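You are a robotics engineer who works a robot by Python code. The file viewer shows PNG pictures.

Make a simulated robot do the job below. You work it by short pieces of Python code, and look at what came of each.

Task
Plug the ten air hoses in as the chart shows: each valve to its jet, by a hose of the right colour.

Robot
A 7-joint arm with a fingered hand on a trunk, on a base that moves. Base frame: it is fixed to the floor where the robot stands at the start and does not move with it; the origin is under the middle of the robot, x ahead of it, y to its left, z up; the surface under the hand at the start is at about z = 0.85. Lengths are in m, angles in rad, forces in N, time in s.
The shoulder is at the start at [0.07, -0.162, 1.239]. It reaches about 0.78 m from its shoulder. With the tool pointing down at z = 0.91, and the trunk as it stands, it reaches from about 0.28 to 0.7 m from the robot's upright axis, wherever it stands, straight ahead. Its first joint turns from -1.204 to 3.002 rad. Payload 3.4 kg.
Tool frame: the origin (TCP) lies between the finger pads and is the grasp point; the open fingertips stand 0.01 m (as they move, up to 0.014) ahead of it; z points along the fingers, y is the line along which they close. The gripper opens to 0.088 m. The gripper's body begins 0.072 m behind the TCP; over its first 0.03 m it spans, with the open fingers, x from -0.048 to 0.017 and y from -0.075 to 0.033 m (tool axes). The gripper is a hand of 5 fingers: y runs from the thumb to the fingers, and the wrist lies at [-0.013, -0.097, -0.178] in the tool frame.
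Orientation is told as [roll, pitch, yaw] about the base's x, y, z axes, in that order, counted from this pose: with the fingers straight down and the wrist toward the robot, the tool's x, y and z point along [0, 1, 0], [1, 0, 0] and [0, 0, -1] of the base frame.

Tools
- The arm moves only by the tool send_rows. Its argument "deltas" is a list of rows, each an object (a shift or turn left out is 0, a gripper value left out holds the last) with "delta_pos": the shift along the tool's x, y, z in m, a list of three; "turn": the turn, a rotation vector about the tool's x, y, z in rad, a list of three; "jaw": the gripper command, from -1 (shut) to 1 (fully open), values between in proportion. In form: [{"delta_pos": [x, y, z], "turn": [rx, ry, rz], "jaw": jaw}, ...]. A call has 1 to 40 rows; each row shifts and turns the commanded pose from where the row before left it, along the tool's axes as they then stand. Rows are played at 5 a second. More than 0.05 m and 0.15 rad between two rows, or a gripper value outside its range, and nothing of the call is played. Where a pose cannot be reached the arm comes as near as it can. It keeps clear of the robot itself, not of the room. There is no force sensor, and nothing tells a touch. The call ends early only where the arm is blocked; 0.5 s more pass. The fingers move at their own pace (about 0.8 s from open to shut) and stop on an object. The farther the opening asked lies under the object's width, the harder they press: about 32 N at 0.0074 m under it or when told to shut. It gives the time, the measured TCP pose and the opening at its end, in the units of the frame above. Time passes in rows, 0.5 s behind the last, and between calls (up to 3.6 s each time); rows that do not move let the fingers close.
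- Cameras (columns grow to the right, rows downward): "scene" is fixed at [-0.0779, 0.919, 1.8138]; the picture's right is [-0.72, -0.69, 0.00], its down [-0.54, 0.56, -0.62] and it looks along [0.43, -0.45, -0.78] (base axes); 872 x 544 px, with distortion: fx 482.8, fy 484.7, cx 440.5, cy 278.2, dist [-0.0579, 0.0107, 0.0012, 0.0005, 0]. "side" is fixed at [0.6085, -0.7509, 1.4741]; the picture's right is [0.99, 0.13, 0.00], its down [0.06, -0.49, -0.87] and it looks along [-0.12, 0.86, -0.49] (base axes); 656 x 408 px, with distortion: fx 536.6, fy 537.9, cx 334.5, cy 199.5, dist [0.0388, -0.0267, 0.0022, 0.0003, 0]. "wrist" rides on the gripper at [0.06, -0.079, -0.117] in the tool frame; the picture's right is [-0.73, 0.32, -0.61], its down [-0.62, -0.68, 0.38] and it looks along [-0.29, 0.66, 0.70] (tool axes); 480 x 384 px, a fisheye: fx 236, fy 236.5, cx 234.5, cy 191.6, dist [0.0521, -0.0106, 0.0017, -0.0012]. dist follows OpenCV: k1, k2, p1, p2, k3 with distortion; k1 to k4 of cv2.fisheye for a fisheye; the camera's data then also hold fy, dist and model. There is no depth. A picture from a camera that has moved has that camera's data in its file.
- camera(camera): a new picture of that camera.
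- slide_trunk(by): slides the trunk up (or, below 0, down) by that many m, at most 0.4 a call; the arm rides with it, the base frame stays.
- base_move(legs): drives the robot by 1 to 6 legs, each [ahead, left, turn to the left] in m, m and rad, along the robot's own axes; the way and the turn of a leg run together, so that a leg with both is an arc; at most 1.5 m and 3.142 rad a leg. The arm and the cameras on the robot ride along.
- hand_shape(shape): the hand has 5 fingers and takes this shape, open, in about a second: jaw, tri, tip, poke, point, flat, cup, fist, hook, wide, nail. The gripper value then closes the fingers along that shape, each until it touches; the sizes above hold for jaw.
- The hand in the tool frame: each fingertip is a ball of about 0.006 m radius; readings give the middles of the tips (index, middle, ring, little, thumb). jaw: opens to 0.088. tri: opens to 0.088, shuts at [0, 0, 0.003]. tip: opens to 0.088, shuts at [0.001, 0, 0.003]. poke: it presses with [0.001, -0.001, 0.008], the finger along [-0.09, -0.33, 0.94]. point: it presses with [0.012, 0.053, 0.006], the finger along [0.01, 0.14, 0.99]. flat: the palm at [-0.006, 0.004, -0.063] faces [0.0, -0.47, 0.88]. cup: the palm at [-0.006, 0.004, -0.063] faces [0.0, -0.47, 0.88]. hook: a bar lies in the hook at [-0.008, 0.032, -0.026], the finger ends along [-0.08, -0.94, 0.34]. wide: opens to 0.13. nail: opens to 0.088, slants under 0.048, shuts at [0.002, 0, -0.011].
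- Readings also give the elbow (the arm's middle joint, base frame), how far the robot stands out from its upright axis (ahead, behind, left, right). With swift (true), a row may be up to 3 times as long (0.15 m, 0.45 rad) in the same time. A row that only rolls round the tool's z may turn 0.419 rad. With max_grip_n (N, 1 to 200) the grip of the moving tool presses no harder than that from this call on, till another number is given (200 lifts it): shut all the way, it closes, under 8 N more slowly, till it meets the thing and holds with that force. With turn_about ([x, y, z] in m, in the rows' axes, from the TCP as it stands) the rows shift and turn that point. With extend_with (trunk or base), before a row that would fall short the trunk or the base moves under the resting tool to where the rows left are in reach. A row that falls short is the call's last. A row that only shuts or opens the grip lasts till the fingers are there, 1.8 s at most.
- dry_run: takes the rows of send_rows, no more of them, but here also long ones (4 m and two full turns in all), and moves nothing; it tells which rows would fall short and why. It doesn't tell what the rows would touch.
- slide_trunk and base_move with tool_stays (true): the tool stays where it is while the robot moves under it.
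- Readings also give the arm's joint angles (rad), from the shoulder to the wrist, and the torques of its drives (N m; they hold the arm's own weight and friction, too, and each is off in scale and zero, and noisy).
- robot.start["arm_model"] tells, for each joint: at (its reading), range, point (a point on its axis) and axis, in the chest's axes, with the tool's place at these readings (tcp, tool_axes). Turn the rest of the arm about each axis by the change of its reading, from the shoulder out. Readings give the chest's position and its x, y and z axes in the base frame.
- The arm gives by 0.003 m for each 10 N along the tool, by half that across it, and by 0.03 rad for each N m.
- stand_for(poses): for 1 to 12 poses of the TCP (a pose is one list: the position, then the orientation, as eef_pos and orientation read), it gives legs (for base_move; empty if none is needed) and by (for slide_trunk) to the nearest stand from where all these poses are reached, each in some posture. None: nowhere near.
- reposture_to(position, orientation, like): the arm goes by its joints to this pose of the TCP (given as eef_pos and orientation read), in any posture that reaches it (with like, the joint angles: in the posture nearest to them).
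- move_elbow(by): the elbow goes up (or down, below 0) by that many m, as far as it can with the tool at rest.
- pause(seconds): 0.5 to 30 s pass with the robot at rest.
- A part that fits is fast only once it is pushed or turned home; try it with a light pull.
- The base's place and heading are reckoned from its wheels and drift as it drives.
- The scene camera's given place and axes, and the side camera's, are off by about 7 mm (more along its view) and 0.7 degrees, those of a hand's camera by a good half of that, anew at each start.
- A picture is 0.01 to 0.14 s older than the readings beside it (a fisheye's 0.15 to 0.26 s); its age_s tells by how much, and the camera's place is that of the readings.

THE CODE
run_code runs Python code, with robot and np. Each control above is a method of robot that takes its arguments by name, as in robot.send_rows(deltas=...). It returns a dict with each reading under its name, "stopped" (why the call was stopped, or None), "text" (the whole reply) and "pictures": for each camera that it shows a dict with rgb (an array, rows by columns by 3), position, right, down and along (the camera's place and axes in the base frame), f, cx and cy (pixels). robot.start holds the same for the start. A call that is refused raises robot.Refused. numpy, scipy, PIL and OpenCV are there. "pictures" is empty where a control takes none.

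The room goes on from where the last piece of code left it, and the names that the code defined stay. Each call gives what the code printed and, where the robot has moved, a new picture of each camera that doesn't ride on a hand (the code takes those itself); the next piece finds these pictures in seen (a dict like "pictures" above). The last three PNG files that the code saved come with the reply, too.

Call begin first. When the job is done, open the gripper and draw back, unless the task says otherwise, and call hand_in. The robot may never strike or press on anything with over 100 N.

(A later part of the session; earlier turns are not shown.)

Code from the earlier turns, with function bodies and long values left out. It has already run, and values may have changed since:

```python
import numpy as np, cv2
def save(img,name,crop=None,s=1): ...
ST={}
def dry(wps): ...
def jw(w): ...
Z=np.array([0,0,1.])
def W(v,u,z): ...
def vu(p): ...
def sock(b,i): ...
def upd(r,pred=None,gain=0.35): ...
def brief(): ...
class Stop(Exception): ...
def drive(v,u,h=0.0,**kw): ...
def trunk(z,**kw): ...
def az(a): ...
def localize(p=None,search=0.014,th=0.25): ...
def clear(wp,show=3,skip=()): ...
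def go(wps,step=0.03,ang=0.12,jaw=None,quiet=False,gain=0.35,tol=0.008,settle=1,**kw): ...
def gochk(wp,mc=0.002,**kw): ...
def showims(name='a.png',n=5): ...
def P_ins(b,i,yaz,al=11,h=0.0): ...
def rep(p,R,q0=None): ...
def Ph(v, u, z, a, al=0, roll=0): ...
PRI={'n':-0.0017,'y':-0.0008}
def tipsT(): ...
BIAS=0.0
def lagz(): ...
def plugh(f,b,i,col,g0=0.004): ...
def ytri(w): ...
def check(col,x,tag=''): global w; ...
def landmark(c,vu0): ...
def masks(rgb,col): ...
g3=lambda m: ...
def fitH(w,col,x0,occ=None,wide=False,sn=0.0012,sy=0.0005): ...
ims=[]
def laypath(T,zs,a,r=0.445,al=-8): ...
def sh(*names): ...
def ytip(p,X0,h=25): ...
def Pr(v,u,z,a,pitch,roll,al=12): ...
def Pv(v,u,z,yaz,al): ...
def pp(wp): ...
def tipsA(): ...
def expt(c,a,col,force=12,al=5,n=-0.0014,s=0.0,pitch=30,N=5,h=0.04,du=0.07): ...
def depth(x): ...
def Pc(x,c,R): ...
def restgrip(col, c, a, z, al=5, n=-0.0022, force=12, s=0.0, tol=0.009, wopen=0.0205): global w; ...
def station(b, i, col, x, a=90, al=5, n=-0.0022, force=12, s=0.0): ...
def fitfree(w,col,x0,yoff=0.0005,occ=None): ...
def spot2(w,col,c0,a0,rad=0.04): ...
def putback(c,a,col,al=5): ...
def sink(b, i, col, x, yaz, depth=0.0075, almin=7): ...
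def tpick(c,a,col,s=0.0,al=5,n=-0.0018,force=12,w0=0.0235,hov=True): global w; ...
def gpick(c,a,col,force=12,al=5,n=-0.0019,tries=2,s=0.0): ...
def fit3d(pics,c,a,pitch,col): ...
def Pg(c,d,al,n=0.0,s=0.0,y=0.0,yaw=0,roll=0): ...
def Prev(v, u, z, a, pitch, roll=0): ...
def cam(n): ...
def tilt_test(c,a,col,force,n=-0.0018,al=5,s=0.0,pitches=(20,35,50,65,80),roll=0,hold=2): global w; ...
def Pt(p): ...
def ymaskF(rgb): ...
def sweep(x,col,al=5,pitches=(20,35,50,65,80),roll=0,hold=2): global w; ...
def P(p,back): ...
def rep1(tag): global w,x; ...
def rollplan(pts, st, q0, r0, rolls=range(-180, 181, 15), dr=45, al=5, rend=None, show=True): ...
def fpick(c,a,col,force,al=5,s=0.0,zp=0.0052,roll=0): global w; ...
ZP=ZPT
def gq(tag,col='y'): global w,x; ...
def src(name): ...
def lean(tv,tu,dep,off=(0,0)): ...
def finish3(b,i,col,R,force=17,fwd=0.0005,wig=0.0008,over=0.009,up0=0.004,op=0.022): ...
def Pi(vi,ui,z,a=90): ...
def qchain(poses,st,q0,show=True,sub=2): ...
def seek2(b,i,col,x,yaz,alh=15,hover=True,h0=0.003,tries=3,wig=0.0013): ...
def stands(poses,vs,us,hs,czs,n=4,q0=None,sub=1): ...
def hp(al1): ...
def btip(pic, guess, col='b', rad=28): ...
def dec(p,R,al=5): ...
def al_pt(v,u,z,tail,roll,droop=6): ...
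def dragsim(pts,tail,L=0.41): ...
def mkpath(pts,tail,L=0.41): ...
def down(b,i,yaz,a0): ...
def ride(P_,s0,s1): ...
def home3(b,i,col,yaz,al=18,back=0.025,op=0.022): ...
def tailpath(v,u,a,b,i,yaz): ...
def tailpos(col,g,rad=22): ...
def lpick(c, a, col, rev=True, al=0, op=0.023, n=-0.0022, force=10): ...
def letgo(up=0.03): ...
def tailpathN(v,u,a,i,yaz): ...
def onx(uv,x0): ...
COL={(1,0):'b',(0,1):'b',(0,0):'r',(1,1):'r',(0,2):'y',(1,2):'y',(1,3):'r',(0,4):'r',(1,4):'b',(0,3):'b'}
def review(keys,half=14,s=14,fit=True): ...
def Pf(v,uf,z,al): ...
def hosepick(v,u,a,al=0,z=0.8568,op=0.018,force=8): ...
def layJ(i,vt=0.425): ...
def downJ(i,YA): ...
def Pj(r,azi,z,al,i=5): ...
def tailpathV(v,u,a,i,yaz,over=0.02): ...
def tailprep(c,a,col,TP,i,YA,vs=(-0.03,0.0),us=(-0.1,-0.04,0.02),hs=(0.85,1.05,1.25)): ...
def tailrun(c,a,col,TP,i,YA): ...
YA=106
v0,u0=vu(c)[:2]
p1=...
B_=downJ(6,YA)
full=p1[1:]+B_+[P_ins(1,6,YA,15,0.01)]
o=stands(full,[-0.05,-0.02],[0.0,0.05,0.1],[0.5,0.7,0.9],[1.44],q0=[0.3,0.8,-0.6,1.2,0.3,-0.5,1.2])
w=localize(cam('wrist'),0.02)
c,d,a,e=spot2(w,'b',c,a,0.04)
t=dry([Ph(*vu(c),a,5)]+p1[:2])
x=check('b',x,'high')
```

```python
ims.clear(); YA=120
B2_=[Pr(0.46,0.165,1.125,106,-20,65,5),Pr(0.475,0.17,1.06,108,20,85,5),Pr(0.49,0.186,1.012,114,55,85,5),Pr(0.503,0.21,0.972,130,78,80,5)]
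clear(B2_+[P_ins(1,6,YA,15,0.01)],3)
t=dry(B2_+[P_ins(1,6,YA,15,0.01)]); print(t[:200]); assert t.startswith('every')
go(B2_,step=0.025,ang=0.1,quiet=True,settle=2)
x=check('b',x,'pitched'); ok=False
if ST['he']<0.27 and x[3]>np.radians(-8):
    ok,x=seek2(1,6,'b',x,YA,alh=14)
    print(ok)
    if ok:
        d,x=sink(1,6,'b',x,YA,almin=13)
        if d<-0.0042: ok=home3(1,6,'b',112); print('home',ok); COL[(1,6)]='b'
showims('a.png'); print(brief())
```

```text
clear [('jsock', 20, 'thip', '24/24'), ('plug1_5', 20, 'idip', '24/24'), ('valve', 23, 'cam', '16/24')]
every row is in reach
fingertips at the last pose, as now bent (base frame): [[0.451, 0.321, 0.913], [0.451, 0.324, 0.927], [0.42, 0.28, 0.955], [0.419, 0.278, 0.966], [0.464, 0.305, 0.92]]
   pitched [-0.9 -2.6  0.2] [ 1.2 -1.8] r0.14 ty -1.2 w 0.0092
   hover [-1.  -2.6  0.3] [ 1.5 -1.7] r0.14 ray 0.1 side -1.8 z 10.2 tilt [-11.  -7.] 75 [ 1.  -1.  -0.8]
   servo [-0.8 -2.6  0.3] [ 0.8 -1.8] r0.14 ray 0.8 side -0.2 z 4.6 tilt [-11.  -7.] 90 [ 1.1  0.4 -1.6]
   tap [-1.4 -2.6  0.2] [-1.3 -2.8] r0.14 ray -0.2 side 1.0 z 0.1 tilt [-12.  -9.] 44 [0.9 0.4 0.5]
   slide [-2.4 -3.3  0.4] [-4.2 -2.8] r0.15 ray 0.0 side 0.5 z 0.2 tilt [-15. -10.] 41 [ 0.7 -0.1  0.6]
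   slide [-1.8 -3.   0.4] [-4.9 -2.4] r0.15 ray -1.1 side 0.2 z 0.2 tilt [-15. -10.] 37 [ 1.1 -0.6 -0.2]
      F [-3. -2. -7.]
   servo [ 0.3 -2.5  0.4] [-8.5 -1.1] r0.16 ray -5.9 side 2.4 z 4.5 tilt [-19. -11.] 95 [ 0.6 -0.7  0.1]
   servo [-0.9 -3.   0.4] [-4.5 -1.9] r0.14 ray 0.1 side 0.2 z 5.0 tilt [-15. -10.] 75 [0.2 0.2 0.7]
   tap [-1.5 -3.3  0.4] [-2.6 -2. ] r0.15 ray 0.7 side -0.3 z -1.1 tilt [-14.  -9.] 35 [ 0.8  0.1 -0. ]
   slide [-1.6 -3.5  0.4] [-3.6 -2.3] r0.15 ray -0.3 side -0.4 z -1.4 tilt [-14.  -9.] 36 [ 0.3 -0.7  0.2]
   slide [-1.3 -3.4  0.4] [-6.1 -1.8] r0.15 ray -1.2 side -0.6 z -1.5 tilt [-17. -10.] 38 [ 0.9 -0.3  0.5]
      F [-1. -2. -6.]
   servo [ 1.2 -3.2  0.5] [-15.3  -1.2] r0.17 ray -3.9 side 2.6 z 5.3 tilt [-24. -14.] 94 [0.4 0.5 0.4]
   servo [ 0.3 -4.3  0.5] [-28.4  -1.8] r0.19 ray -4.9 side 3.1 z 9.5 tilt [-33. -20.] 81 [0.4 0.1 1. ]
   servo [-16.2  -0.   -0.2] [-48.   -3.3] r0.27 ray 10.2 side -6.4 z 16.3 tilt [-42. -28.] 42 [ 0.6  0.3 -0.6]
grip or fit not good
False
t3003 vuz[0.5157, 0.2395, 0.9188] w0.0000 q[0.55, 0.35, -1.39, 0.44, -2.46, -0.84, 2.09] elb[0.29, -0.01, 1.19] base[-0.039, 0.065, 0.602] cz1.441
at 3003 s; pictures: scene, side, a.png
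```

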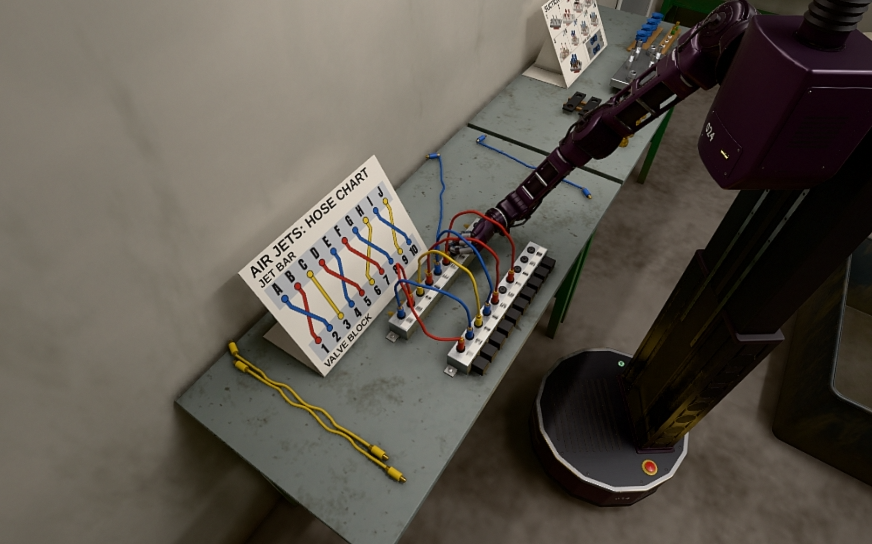

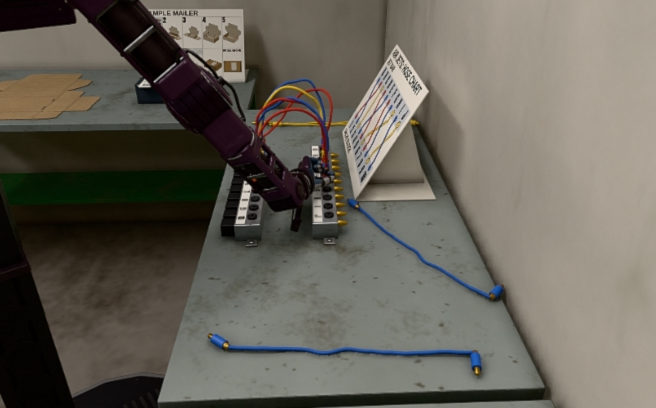

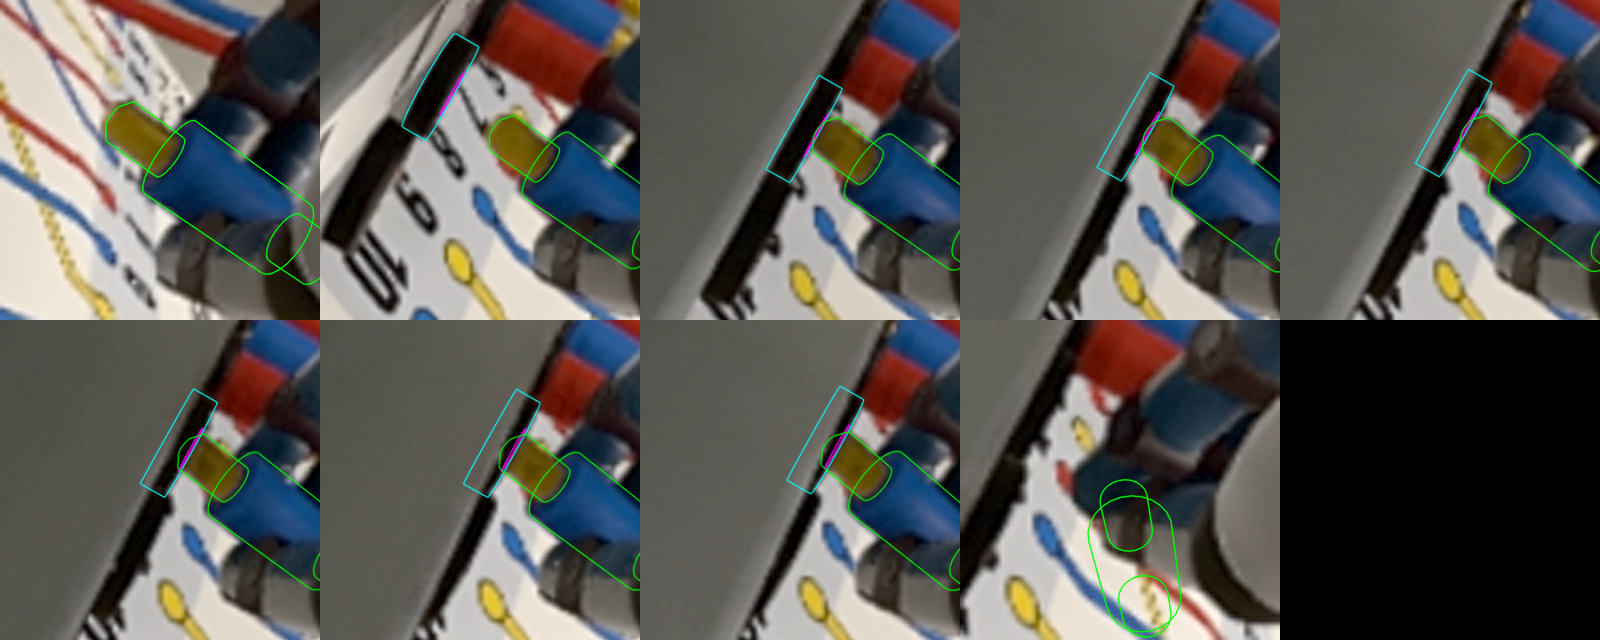

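```python
code=open('/workdir/runs/start0/lib68.py').read().replace("if e[2]<-0.0016 and","if e[2]<-0.0013 and").replace("if e[2]<-0.0018 or","if e[2]<-0.0016 or")+'''
def gpick(c,a,col,force=12,al=5,n=-0.0019,tries=2,s=0.0):
    for k in range(tries):
        x=tpick(c,a,col,al=al,n=n,force=force,s=s,hov=k==0); D=depth(x); T=tipsA(); print('   depth',D,T[[0,1,4]].tolist())
        if -0.0032<x[1]<-0.00135 and D.mean()>0.6 and D[1]>0.3 and T[1][0]>-10.5 and abs(x[0]-s)<0.0025 and al-4<np.degrees(x[3])<al+8: return x
        c0,a0=ST['c']; c,d,a,e=putback(c0,a0,col,al)
        assert e<0.19 and np.linalg.norm(c-c0)<0.012 and abs((a-a0+180)%360-180)<20,'plug moved when put back'
    raise Stop()
'''
open('/workdir/runs/start0/lib71.py','w').write(code); exec(code)
ims.clear()
zh=az(30)
gochk([(ST['p']-0.03*zh+0.02*Z,ST['R']),Pv(0.44,0.12,1.0,115,20),Pv(0.42,0.02,1.08,110,30)],quiet=True,settle=2,jaw=jw(0.027))
sc=cam('scene'); sd=cam('side')
c,d,a,pt=fit3d([sc,sd],W(0.315,-0.195,ZP),135,0,'b'); v0,u0=vu(c)[:2]; AL=9
S1=(-0.04,-0.30,0.6,1.44); S2=(-0.19,-0.17,0.6,1.44); S3=(-0.03,0.0,0.6,1.44)
pk=[Ph(v0,u0,ZP,a,AL),Pr(v0+0.012,u0-0.005,0.93,152,-13,0,AL),Pr(0.36,-0.215,1.03,166,-31,20,AL),Pr(0.42,-0.23,1.13,170,-48,45,AL),Pr(0.52,-0.245,1.22,172,-64,72,AL),Pr(0.61,-0.255,1.295,170,-78,90,AL),Pr(0.63,-0.255,1.32,150,-83,75,AL),Pr(0.575,-0.285,1.32,100,-83,25,AL)]
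def layJ(i,vt=0.425,al=9):
    u=vu(sock(1,i))[1]-0.23
    return [Pr(vt,-0.185+u,1.307,98,-83,23,al),Pr(vt,-0.12+u,1.286,95,-81,22,al),Pr(vt,-0.05+u,1.263,92,-75,25,al),Pr(vt+0.005,0.04+u,1.23,90,-67,33,al),Pr(vt+0.015,0.13+u,1.195,88,-58,42,al)]
def downJ(i,YA,al=9):
    u=vu(sock(1,i))[1]-0.268
    return [Pr(0.45,0.205+u,1.18,88,-55,45,al),Pr(0.455,0.199+u,1.125,88,-20,65,al),Pr(0.472,0.206+u,1.06,90,20,88,al),Pr(0.49,0.224+u,1.012,98,55,90,al),Pr(0.503,0.248+u,0.972,YA-4,78,92,al)]
YA=108; L_=layJ(6); B_=downJ(6,YA)
m,q1,q=qchain(pk,S1,[0.4,0.7,-1.4,1.5,0.3,-0.3,0.5]); dec(*ride(pk[-1],S1,S2)); m,_,q=qchain([ride(pk[-1],S1,S2)]+L_,S2,q); m,_,q=qchain([L_[-1]]+B_+[P_ins(1,6,YA,11,0.01)],S3,q)
for P_ in B_: dec(*P_,al=9)
clear(B_+[P_ins(1,6,YA,11,0.01),P_ins(1,6,YA,11,0.005)],4)
```

```text
fit3d [ 0.3157 -0.2044  0.859 ] [138.4   2.2] r0.13
[-0.04 -0.3   0.6   1.44] [0.94, 0.86, 0.64, 0.47, 0.49, 0.81, 0.82, 0.53] [ 0.   0.6 -0.9  1.5  0.  -0.5  0.9] [ 0.1  1.5 -0.6  2.   2.1  0.6  0.9]
[ 0.425 -0.155  1.32 ] a 127 pitch -86 roll 52 y [ 0.97 -0.26  0.05] z [0.25 0.97 0.05]
[-0.19 -0.17  0.6   1.44] [0.53, 0.58, 0.56, 0.37, 0.42, 0.48] [ 0.1  1.5 -0.6  2.   2.1  0.6  0.9] [ 0.5  0.1 -0.5  1.3  2.   0.9 -0.6]
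[-0.03  0.    0.6   1.44] [0.32, 0.48, 0.4, 0.29, 0.62, 0.68, 0.53] [-0.2  0.2 -0.3  2.2  2.   0.8 -0.9] [ 0.4  0.2 -0.8  0.6  0.4  0.6 -1.4]
[0.45  0.167 1.18 ] a 88 pitch -55 roll 45 y [ 0.69 -0.6   0.41] z [ 0.72  0.64 -0.27]
[0.455 0.161 1.125] a 88 pitch -20 roll 65 y [ 0.41 -0.32  0.85] z [ 0.9   0.26 -0.34]
[0.472 0.168 1.06 ] a 90 pitch 20 roll 88 y [0.03 0.34 0.94] z [ 0.99  0.14 -0.09]
[0.49  0.186 1.012] a 98 pitch 55 roll 90 y [-0.11  0.81  0.57] z [ 0.97  0.23 -0.13]
[0.503 0.21  0.972] a 104 pitch 78 roll 92 y [-0.27  0.94  0.21] z [ 0.94  0.3  -0.15]
clear [('plug1_5', 13, 'idip', '33/34'), ('jsock', 14, 'thip', '34/34'), ('vsock', 14, 'cam', '26/34'), ('valve', 16, 'cam', '27/34')]
at 3006 s; pictures: scene, side
```

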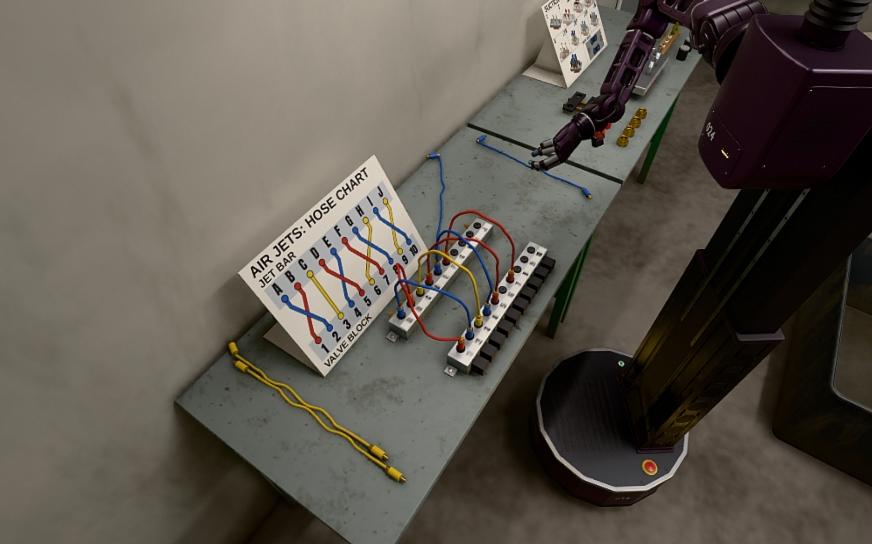

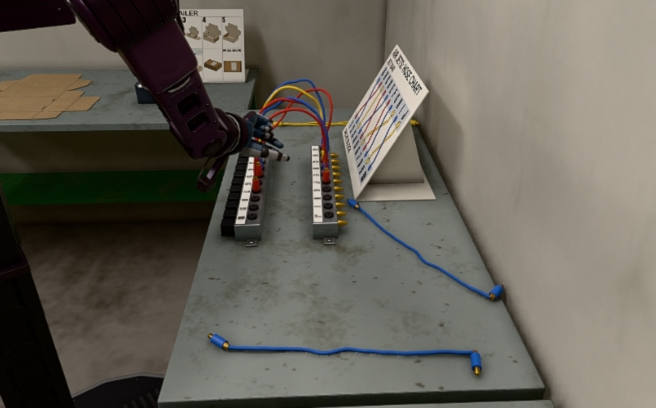

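```python
def downJ(i,YA,al=9):
    u=vu(sock(1,i))[1]-0.268
    return [Pr(0.45,0.205+u,1.18,86,-55,43,al),Pr(0.455,0.199+u,1.125,84,-20,62,al),Pr(0.472,0.206+u,1.06,80,20,76,al),Pr(0.49,0.224+u,1.012,78,55,70,al),Pr(0.503,0.248+u,0.972,74,78,60,al)]
B_=downJ(6,YA)
for P_ in B_: dec(*P_,al=9)
clear(B_+[P_ins(1,6,YA,11,0.01),P_ins(1,6,YA,11,0.005)],4); qchain([L_[-1]]+B_+[P_ins(1,6,YA,11,0.01)],S3,[-0.2,0.2,-0.3,2.2,2.0,0.8,-0.9])
drive(*S1[:3])
rep(*Ph(0.34,-0.21,1.0,a,AL),q0=q1)
go([Ph(0.335,-0.215,0.93,a,AL)],quiet=True,settle=3,jaw=jw(0.027))
w=cam('wrist'); c,d,a,e=spot2(w,'b',c,a,0.04)
print(dry([Ph(*vu(c),a,AL)]+pk[1:])[:200])
save(w['rgb'],'a.png',None,1.5); print(brief())
```

```text
[0.45  0.167 1.18 ] a 86 pitch -55 roll 43 y [ 0.69 -0.61  0.39] z [ 0.72  0.63 -0.29]
[0.455 0.161 1.125] a 84 pitch -20 roll 62 y [ 0.44 -0.35  0.83] z [ 0.9   0.21 -0.38]
[0.472 0.168 1.06 ] a 80 pitch 20 roll 76 y [0.3  0.28 0.91] z [ 0.96 -0.1  -0.28]
[0.49  0.186 1.012] a 78 pitch 55 roll 70 y [0.49 0.68 0.54] z [ 0.87 -0.38 -0.32]
[0.503 0.21  0.972] a 74 pitch 78 roll 60 y [0.71 0.68 0.18] z [ 0.7  -0.67 -0.26]
clear [('vsock', -12, 'cam', '36/41'), ('plug0_6', -11, 'cam', '30/41'), ('valve', -10, 'cam', '37/41'), ('plug1_5', 4, 'idip', '34/41')]
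[-0.03  0.    0.6   1.44] [0.32, 0.48, 0.36, 0.34, 0.32, -0.39, 0.53] [-0.2  0.2 -0.3  2.2  2.   0.8 -0.9] [ 0.5  0.2 -1.1  0.6  0.9  0.7 -1.5]
drive t3008 vuz[0.4096, -0.3368, 1.0826] w0.0261 q[-0.42, 1.48, -0.69, 2.09, -1.54, -0.56, 1.29] elb[0.28, -0.64, 1.39] base[-0.042, -0.293, 0.6] cz1.440 
like [ 0.2   0.99 -0.97  2.08  0.26 -0.79  1.01] 0.43
repost t3011 vuz[0.3404, -0.2103, 1.0052] w0.0261 q[0.21, 0.98, -0.97, 2.08, 0.26, -0.81, 1.0] elb[0.29, -0.56, 1.25] base[-0.042, -0.293, 0.6] cz1.439 
spot [ 0.317  -0.2053  0.8578] 140.5 r0.08 1849
every row is in reach
fingertips at the last pose, as now bent (base frame): [[0.626, -0.187, 1.329], [0.626, -0.186, 1.314], [0.597, -0.233, 1.296], [0.596, -0.237, 1.287], [0.586, -0.182, 1.319]]
t3012 vuz[0.3346, -0.2153, 0.9298] w0.0261 q[0.12, 0.86, -0.98, 1.83, 0.14, -0.63, 0.99] elb[0.26, -0.55, 1.23] base[-0.042, -0.293, 0.6] cz1.439
at 3012 s; pictures: scene, side, a.png
```

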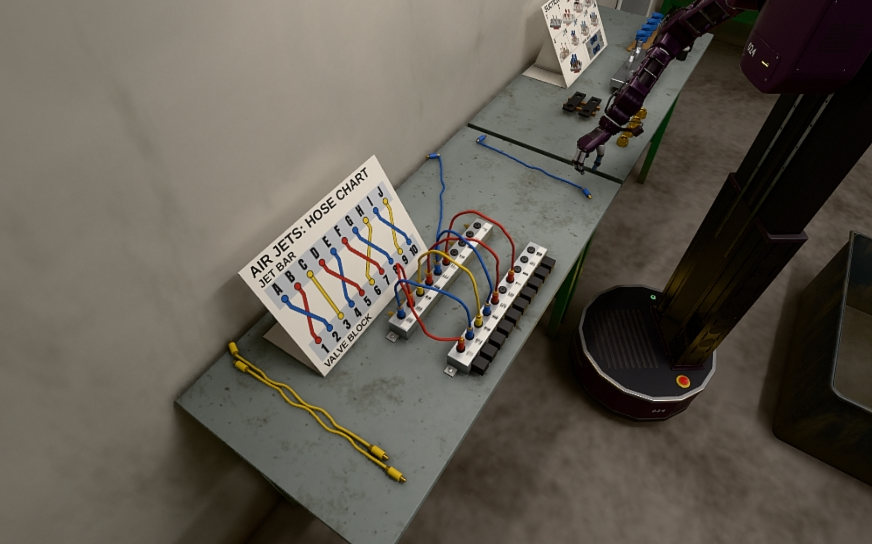

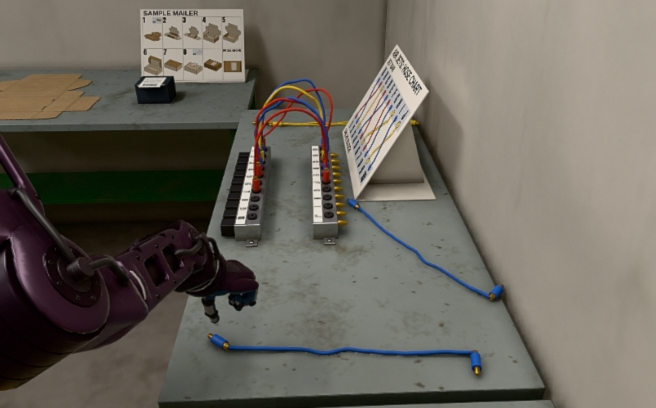

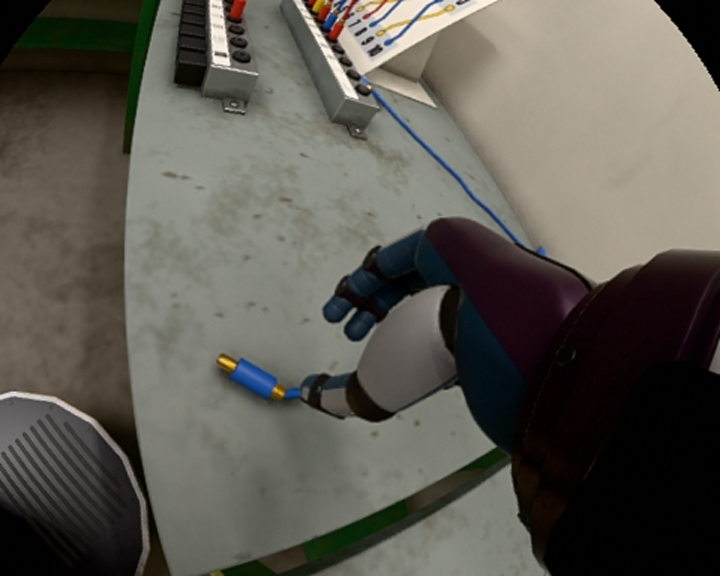

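```python
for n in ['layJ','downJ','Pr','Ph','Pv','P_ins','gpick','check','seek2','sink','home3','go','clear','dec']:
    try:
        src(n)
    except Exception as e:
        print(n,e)
print(len(pk))
for P in pk: print(dec(P) if True else P)
```

```text
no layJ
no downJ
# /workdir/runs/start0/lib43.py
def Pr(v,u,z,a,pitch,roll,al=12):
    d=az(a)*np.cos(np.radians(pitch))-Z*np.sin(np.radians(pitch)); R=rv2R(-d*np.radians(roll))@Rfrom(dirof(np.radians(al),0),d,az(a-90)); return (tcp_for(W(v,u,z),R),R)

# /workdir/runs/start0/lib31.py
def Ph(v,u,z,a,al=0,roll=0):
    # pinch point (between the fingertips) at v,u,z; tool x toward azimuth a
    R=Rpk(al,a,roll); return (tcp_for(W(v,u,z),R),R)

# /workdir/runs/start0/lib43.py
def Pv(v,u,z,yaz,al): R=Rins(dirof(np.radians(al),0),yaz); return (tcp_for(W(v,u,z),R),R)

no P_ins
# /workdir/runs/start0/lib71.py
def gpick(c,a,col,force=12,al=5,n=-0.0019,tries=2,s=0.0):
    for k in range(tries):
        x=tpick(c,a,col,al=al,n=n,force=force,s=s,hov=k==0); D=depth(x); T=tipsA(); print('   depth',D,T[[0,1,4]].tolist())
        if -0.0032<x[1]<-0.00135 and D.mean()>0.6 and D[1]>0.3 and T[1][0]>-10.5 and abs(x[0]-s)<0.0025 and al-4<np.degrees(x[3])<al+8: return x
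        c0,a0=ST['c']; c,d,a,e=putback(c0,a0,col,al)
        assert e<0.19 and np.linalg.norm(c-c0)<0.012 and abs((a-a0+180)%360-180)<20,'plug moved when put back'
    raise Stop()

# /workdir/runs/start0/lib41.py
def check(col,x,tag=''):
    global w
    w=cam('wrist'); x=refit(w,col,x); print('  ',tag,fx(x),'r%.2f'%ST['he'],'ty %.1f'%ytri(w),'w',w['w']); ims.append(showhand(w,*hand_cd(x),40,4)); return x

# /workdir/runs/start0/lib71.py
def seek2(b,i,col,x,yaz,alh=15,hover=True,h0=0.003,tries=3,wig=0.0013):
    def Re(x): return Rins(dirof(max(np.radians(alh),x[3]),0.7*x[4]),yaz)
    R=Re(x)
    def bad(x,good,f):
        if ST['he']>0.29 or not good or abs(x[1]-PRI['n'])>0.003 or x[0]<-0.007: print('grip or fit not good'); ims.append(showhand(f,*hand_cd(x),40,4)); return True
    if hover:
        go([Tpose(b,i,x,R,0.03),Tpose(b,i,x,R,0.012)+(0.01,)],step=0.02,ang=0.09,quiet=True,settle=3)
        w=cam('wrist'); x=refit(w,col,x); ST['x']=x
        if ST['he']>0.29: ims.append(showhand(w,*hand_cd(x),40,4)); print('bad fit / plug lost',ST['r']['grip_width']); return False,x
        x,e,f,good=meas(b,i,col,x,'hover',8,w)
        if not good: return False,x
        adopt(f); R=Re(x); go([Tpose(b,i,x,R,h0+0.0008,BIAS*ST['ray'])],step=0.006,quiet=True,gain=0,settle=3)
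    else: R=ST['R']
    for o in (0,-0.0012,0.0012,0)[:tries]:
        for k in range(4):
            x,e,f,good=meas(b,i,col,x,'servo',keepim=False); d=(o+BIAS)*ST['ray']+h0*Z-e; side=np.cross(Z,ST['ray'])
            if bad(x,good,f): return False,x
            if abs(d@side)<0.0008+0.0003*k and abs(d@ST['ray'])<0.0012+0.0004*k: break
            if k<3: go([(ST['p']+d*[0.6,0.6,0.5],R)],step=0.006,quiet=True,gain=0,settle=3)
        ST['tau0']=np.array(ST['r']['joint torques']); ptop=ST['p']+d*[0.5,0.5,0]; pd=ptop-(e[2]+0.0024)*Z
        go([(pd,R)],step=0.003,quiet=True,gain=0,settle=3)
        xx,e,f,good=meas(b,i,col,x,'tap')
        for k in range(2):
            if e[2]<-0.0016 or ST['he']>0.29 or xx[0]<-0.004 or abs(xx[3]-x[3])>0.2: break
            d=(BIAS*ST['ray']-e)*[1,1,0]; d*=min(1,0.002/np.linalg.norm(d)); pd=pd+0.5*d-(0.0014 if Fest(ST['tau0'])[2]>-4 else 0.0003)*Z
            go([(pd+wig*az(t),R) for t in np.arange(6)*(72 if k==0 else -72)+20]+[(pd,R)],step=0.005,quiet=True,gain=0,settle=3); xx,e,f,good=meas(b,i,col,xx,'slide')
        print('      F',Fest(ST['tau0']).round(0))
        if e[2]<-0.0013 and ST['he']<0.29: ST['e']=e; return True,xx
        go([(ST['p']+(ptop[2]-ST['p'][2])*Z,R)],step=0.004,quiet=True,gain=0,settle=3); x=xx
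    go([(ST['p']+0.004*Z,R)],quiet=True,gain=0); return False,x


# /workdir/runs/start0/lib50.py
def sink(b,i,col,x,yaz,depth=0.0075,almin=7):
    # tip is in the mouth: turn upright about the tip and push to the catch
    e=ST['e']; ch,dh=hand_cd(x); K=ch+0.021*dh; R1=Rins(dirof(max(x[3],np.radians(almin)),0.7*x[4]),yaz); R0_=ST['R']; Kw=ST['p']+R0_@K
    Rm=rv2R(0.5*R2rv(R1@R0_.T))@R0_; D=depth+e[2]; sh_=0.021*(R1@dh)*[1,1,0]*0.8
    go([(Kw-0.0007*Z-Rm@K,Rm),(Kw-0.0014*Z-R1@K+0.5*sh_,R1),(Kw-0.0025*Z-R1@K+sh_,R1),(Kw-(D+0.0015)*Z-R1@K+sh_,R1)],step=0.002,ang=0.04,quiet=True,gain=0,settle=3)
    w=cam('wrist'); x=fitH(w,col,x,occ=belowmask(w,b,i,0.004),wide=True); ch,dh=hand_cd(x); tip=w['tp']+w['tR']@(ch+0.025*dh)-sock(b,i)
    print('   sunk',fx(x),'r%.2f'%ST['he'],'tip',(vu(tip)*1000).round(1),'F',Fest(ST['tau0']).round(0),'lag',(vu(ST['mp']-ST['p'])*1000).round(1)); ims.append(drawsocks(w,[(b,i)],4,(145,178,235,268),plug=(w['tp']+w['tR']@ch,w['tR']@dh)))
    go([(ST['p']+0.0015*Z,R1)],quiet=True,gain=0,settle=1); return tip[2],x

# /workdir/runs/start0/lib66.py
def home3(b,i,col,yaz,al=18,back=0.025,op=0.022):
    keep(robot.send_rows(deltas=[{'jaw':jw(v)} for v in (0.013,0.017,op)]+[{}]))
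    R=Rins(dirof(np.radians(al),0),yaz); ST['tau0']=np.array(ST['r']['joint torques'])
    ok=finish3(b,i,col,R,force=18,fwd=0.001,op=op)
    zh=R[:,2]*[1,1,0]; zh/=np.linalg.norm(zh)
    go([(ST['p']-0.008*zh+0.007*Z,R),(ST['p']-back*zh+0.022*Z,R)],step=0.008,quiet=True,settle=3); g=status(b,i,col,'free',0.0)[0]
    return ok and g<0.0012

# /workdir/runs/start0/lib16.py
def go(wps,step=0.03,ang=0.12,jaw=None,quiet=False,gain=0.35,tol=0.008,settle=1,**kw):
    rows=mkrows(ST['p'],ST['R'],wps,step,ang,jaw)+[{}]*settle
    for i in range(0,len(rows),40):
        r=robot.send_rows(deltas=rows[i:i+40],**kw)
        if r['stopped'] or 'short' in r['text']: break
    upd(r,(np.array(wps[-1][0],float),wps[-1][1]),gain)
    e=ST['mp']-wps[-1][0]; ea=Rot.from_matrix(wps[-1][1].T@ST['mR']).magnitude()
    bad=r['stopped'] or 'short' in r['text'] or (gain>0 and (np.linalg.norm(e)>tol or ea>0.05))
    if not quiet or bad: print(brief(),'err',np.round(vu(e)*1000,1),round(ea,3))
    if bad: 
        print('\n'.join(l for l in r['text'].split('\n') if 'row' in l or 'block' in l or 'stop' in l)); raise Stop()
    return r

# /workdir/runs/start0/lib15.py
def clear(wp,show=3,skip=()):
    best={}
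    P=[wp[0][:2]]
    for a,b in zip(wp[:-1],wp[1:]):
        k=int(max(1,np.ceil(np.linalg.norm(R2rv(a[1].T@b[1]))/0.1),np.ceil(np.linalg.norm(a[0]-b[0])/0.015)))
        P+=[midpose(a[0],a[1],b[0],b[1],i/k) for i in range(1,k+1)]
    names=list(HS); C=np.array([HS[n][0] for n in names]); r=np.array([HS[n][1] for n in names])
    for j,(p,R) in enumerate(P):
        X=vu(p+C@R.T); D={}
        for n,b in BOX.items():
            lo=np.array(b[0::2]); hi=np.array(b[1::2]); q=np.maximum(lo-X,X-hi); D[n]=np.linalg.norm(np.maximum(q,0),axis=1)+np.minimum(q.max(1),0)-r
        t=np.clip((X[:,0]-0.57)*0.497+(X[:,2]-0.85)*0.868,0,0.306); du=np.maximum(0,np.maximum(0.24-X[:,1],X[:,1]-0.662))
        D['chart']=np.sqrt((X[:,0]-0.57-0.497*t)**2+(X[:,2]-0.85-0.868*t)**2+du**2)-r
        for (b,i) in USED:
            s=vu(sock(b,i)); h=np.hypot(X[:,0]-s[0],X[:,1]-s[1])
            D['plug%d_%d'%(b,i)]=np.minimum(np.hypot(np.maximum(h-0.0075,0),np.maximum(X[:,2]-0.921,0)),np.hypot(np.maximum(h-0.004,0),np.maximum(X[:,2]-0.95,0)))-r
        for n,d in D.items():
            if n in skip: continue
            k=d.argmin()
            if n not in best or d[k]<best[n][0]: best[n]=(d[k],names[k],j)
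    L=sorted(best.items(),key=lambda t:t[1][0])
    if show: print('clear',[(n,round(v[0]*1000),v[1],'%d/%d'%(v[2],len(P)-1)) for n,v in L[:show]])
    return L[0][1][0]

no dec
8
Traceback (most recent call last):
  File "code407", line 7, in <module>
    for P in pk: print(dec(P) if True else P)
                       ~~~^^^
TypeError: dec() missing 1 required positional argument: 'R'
at 3012 s; pictures: none, as the robot has not moved
```

```python
for P in pk: print(dec(*P))
print('L_')
for P in L_: print(dec(*P))
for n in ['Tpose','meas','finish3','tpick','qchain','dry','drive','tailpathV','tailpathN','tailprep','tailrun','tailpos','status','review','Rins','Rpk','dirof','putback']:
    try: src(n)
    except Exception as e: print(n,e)
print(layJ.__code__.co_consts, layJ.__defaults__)
print(PRI, BIAS)
```

```text
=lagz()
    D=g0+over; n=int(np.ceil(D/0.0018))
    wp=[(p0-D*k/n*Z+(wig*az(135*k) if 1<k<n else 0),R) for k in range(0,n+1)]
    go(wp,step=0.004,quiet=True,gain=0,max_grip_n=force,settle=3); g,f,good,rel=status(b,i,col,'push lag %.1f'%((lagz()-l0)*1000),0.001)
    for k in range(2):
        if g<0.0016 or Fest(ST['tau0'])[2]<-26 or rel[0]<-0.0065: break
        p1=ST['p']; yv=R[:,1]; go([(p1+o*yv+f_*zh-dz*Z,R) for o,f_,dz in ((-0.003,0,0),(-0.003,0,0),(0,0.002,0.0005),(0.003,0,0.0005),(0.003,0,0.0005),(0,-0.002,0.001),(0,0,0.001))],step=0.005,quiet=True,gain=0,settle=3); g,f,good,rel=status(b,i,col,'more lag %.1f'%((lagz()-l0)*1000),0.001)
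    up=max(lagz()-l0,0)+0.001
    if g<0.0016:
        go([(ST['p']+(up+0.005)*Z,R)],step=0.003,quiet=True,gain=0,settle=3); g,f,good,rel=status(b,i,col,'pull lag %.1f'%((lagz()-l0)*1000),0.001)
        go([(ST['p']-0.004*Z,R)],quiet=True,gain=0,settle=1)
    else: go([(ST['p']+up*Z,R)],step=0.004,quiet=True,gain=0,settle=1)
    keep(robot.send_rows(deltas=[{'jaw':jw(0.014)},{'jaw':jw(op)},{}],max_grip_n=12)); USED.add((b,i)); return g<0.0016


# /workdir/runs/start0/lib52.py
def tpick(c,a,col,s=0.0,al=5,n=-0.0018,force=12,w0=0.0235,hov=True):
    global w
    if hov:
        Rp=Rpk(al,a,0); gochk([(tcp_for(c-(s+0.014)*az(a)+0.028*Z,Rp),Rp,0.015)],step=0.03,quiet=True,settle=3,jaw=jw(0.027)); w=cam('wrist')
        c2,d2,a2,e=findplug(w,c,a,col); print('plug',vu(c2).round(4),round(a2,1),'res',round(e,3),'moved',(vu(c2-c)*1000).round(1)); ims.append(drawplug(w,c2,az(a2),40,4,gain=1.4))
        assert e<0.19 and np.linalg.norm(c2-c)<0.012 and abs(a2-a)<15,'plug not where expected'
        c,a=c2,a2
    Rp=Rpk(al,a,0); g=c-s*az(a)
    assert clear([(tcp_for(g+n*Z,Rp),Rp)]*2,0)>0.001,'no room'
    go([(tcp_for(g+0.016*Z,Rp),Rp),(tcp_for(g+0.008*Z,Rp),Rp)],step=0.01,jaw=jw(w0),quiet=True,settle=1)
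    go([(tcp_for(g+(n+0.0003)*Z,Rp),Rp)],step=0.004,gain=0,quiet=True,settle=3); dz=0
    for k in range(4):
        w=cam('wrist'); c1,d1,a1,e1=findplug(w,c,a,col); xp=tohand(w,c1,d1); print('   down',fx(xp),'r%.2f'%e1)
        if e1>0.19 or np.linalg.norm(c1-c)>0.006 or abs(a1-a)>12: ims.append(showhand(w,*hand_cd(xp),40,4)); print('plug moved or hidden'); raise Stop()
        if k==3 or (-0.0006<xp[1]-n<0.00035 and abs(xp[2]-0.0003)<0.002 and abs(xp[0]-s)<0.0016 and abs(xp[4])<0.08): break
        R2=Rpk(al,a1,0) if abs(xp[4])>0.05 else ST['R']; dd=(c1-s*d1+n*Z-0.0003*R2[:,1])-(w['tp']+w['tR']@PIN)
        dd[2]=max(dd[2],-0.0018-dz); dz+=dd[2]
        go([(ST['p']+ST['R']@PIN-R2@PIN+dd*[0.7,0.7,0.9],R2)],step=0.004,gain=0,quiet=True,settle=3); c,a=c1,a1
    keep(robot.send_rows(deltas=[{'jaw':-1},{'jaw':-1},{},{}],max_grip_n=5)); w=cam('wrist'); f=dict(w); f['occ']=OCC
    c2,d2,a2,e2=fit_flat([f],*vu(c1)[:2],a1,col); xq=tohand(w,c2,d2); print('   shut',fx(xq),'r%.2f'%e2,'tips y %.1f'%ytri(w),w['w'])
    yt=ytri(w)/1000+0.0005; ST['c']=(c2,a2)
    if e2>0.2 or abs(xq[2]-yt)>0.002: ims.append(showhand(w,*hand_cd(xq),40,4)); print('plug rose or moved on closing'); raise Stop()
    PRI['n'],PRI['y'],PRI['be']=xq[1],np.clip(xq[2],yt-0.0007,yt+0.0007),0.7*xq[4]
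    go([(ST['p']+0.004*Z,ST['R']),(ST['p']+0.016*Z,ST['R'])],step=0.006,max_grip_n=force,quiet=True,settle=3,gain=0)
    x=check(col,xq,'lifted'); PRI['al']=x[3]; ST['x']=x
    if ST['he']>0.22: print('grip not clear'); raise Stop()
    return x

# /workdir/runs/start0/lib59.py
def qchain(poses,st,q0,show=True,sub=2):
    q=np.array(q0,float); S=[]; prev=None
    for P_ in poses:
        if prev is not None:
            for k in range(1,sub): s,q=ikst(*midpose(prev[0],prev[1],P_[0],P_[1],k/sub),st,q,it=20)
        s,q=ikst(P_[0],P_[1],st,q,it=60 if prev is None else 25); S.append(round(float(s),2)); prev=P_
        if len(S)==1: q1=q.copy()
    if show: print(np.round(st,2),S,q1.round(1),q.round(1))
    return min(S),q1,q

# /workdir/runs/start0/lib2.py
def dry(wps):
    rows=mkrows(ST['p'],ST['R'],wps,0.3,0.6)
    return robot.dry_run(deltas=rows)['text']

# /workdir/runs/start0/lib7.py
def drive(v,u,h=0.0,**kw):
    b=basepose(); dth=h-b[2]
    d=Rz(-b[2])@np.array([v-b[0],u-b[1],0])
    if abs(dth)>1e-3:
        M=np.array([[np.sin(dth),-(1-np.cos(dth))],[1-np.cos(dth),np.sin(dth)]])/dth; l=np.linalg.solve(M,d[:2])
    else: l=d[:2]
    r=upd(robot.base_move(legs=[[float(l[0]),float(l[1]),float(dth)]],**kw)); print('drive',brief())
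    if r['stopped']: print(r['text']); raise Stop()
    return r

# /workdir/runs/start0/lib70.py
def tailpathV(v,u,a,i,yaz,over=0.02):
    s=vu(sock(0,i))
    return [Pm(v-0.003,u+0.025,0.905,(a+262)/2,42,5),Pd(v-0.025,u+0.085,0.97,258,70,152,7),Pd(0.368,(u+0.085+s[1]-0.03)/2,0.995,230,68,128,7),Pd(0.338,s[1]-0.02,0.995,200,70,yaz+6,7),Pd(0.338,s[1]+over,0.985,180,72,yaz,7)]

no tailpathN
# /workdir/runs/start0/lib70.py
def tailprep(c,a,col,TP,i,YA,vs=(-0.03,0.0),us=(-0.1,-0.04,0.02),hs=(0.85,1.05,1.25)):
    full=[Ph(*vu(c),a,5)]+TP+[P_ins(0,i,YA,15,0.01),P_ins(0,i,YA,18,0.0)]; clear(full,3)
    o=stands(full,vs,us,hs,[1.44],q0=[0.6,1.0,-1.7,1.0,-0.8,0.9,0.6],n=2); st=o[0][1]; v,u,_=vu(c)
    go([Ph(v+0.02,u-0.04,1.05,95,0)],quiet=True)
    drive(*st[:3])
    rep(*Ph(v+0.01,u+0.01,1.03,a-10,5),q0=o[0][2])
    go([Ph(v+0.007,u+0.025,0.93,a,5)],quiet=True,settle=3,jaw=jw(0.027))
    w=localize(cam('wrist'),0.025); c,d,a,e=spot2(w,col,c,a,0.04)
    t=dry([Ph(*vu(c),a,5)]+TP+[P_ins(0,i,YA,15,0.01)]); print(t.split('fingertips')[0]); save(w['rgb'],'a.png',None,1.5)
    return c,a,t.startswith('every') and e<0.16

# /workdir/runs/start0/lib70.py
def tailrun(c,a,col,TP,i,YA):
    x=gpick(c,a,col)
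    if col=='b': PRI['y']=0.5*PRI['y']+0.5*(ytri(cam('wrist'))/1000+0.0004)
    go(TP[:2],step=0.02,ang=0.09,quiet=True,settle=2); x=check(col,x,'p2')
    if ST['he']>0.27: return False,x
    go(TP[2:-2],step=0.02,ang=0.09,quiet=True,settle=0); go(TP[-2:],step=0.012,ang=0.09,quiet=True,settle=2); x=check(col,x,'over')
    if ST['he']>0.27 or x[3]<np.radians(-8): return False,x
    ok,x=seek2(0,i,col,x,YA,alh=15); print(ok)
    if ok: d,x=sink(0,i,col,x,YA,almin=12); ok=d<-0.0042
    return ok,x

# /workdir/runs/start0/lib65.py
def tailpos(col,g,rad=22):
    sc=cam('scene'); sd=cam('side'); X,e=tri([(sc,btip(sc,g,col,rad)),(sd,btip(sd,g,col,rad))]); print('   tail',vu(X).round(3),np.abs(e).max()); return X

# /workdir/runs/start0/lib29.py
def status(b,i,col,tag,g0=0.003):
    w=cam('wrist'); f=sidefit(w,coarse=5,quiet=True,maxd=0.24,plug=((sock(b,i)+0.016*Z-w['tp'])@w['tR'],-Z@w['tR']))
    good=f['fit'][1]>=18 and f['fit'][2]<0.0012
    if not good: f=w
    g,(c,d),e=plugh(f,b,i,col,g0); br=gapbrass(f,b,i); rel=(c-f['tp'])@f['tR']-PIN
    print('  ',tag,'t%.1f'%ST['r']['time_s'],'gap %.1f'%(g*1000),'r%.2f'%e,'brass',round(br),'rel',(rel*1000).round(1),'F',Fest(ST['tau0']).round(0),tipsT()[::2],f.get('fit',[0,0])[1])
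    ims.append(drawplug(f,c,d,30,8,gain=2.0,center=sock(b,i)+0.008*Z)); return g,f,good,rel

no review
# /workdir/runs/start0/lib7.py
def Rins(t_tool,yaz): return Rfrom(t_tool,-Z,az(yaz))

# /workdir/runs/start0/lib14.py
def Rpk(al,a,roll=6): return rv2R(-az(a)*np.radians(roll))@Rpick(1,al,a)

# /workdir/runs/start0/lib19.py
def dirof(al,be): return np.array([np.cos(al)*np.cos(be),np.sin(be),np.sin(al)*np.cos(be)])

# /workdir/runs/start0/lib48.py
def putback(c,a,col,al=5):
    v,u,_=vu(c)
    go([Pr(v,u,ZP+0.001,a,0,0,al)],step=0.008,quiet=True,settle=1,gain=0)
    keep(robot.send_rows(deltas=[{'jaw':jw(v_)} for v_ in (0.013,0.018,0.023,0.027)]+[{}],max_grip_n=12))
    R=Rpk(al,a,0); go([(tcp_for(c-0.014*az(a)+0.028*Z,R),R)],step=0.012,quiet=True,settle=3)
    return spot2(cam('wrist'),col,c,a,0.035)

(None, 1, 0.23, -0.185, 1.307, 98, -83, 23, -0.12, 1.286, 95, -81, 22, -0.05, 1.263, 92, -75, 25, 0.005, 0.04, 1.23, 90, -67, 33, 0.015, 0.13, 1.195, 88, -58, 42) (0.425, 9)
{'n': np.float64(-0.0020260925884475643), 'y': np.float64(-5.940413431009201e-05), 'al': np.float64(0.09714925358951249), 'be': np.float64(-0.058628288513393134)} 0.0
at 3012 s; pictures: none, as the robot has not moved
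```

```python
for P in pk: print(dec(*P))
print('L_')
for P in L_: print(dec(*P))
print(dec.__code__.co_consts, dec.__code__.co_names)
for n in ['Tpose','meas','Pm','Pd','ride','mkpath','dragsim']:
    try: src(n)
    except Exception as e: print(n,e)
print([ (dec(*P)) for P in tailpathN(0.40,-0.05,270,5,92)])
```

```text
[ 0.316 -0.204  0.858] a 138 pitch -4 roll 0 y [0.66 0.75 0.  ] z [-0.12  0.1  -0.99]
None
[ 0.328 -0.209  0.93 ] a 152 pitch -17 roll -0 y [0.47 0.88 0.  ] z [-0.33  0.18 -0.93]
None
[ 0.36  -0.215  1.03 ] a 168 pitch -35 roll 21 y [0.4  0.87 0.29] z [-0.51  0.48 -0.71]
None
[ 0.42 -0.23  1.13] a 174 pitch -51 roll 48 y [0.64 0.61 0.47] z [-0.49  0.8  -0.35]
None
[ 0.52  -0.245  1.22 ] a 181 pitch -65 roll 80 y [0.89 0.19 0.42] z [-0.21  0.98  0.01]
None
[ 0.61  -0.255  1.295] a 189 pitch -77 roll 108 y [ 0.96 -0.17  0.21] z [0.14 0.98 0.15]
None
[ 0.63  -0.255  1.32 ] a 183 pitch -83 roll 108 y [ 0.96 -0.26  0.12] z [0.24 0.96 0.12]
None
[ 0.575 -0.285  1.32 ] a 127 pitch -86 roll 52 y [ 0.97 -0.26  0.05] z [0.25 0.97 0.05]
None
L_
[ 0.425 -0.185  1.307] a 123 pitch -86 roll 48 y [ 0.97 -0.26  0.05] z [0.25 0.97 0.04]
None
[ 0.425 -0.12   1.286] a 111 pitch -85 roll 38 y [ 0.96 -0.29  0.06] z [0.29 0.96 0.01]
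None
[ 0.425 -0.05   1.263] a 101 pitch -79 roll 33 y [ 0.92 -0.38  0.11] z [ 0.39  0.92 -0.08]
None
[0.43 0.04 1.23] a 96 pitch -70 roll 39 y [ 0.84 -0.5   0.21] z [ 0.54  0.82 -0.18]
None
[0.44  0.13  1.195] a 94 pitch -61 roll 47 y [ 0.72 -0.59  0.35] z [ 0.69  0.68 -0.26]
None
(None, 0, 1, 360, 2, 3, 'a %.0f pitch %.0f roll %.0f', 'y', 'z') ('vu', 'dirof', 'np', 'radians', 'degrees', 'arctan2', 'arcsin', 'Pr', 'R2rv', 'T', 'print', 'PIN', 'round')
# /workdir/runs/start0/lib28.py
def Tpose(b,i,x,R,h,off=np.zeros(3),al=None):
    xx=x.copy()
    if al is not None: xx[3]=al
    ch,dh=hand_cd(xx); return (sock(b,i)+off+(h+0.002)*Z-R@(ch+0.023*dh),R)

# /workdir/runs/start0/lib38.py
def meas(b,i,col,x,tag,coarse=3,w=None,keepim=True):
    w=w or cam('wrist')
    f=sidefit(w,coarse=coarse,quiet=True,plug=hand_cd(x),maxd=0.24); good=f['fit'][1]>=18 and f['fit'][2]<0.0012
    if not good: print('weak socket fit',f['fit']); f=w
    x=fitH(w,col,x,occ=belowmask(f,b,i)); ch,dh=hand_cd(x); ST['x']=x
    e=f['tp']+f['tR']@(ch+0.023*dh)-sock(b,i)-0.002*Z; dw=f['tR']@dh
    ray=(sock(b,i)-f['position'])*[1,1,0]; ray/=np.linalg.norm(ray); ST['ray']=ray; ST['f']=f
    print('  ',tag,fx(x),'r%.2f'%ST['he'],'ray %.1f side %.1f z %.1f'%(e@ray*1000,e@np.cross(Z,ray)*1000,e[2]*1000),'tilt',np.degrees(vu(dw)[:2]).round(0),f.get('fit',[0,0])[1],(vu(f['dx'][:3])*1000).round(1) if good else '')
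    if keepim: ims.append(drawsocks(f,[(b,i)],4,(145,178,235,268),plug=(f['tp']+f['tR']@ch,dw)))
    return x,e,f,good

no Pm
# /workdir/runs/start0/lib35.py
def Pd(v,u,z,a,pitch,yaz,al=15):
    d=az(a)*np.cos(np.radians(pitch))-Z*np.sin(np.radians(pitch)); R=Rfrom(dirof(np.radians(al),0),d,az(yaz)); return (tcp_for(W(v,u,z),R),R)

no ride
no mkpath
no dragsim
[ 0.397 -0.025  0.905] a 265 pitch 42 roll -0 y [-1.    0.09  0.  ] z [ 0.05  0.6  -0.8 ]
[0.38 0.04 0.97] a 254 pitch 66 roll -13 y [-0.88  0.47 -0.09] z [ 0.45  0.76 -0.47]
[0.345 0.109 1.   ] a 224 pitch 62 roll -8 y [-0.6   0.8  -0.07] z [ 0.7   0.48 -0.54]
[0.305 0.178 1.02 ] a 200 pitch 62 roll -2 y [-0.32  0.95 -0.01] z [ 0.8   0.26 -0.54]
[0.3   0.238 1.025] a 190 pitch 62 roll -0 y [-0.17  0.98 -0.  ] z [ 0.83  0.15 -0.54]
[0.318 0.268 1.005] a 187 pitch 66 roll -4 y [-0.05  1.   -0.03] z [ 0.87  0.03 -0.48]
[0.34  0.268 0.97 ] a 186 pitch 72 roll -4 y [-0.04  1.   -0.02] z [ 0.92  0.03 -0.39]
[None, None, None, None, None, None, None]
at 3012 s; pictures: none, as the robot has not moved
```

```python
def downJ(i,YA=108,al=9):
    u=vu(sock(1,i))[1]-0.268
    return [Pr(0.45,0.205+u,1.18,87,-55,45,al),Pr(0.455,0.199+u,1.125,85,-20,65,al),Pr(0.472,0.206+u,1.06,84,20,91,al),Pr(0.49,0.224+u,1.012,85,55,103,al),Pr(0.503,0.248+u,0.972,86,78,YA+2,al)]
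B_=downJ(6)
for P in B_: dec(*P)
full=B_+[P_ins(1,6,108,11,0.03),P_ins(1,6,108,11,0.0)]
for P in full[-2:]: dec(*P)
clear(L_[-1:]+full,5)
print(S1,S2,S3)
qn=np.array(ST['r']['joint angles']) if 'joint angles' in ST['r'] else None
print(qn)
_,q1,q2=qchain(pk,S1,qn)
_,q1,q3=qchain(L_,S2,q2)
_,q1,q4=qchain(L_[-1:]+full,S3,q3)
```

```text
[0.45  0.167 1.18 ] a 92 pitch -58 roll 49 y [ 0.68 -0.62  0.41] z [ 0.73  0.62 -0.27]
[0.455 0.161 1.125] a 89 pitch -22 roll 66 y [ 0.39 -0.35  0.85] z [ 0.92  0.21 -0.34]
[0.472 0.168 1.06 ] a 88 pitch 20 roll 90 y [0.02 0.34 0.94] z [ 1.    0.05 -0.04]
[0.49  0.186 1.012] a 92 pitch 56 roll 97 y [-0.15  0.81  0.56] z [ 0.98  0.19 -0.  ]
[0.503 0.21  0.972] a 106 pitch 79 roll 91 y [-0.28  0.94  0.2 ] z [ 0.95  0.3  -0.08]
[0.504 0.23  0.94 ] a 198 pitch 84 roll -0 y [-0.31  0.95  0.  ] z [ 0.93  0.3  -0.19]
[0.504 0.23  0.91 ] a 198 pitch 84 roll -0 y [-0.31  0.95  0.  ] z [ 0.93  0.3  -0.19]
clear [('vsock', 4, 'cam', '27/38'), ('valve', 5, 'cam', '28/38'), ('jsock', 9, 'thip', '38/38'), ('table', 12, 'cam', '38/38'), ('jet', 13, 'idip', '38/38')]
(-0.04, -0.3, 0.6, 1.44) (-0.19, -0.17, 0.6, 1.44) (-0.03, 0.0, 0.6, 1.44)
[ 0.122  0.855 -0.979  1.831  0.136 -0.63   0.986]
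[-0.04 -0.3   0.6   1.44] [0.94, 0.86, 0.66, 0.47, 0.49, 0.82, 0.82, 0.53] [ 0.1  0.7 -1.   1.5 -0.  -0.5  1. ] [ 0.1  1.5 -0.6  2.   2.1  0.6  0.9]
[-0.19 -0.17  0.6   1.44] [0.58, 0.56, 0.37, 0.42, 0.48] [ 0.1  1.6 -0.7  1.9  1.9  0.7  1.1] [ 0.5  0.1 -0.5  1.3  2.   0.9 -0.6]
[-0.03  0.    0.6   1.44] [0.32, 0.47, 0.36, 0.19, 0.46, 0.64, 0.62, 0.27] [-0.2  0.2 -0.3  2.2  2.   0.8 -0.9] [ 0.5  0.1 -0.8  0.3  0.4  0.7 -1.3]
at 3012 s; pictures: none, as the robot has not moved
```

```python
def downJ(i,YA=108,al=9):
    u=vu(sock(1,i))[1]-0.268
    return [Pr(0.45,0.200+u,1.18,87,-55,45,al),Pr(0.457,0.192+u,1.125,85,-20,65,al),Pr(0.478,0.200+u,1.065,85,20,91,al),Pr(0.496,0.222+u,1.018,87,55,101,al),Pr(0.503,0.248+u,0.972,88,78,YA,al)]
B_=downJ(6)
full=B_+[P_ins(1,6,108,11,0.03),P_ins(1,6,108,11,0.0)]
clear(L_[-1:]+full,5)
_,q1,q4=qchain(L_[-1:]+full,S3,q3)
ims.clear()
x=gpick(c,a,'b',al=AL)
PRI['y']=0.5*PRI['y']+0.5*(ytri(cam('wrist'))/1000+0.0004); print(PRI)
showims()
```

```text
clear [('jsock', 9, 'thip', '38/38'), ('vsock', 11, 'wrist', '38/38'), ('table', 12, 'cam', '38/38'), ('valve', 12, 'wrist', '38/38'), ('jet', 13, 'idip', '38/38')]
[-0.03  0.    0.6   1.44] [0.32, 0.48, 0.37, 0.23, 0.52, 0.64, 0.62, 0.27] [-0.2  0.2 -0.3  2.2  2.   0.8 -0.9] [ 0.5  0.1 -0.8  0.3  0.4  0.7 -1.3]
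plug [ 0.3173 -0.2051  0.8578] 141.1 res 0.066 moved [0.3 0.2 0. ]
   down [ 0.7 -0.9  0.2] [ 9.2 -1.6] r0.08
   down [ 0.6 -0.6  0.5] [ 9.1 -1.6] r0.08
   down [-0.2 -0.4 -0.3] [ 9.1 -2.2] r0.08
   down [ 0.7 -0.2  0.5] [ 9. -2.] r0.09
   shut [ 0.1 -0.8  0.5] [ 9.2 -6.9] r0.14 tips y -1.2 0.0123
   lifted [-0.3 -0.6 -0.1] [11.2 -5.1] r0.14 ty -1.8 w 0.01
   depth [-0.2  2.5 -0.8] [[8.0, 8.9, 4.4], [-9.0, 10.2, 3.8], [-1.2, -13.1, 2.0]]
spot [ 0.3172 -0.2041  0.8578] 153.7 r0.07 1792
   down [-1.  -0.8 -0.1] [ 9.  -1.3] r0.08
   down [-0.7 -0.3  1.2] [ 8.6 -2. ] r0.09
   down [ 0.1 -0.   0.3] [ 8.6 -1.9] r0.08
   down [-0.1 -0.4  0.8] [ 8.6 -1.7] r0.08
   shut [-0.1 -0.2  2.2] [ 8.6 -3.7] r0.14 tips y -0.2 0.0122
   lifted [-0.5 -1.   1.2] [11.6 -2.1] r0.14 ty 0.0 w 0.0109
   depth [-0.6  1.5 -0.8] [[7.9, 10.9, 3.6], [-7.1, 10.2, 2.6], [-0.5, -10.5, 1.7]]
spot [ 0.3192 -0.2008  0.8578] 158.4 r0.07 1806
Traceback (most recent call last):
  File "code411", line 9, in <module>
    x=gpick(c,a,'b',al=AL)
Stop
at 3038 s; pictures: scene, side
```

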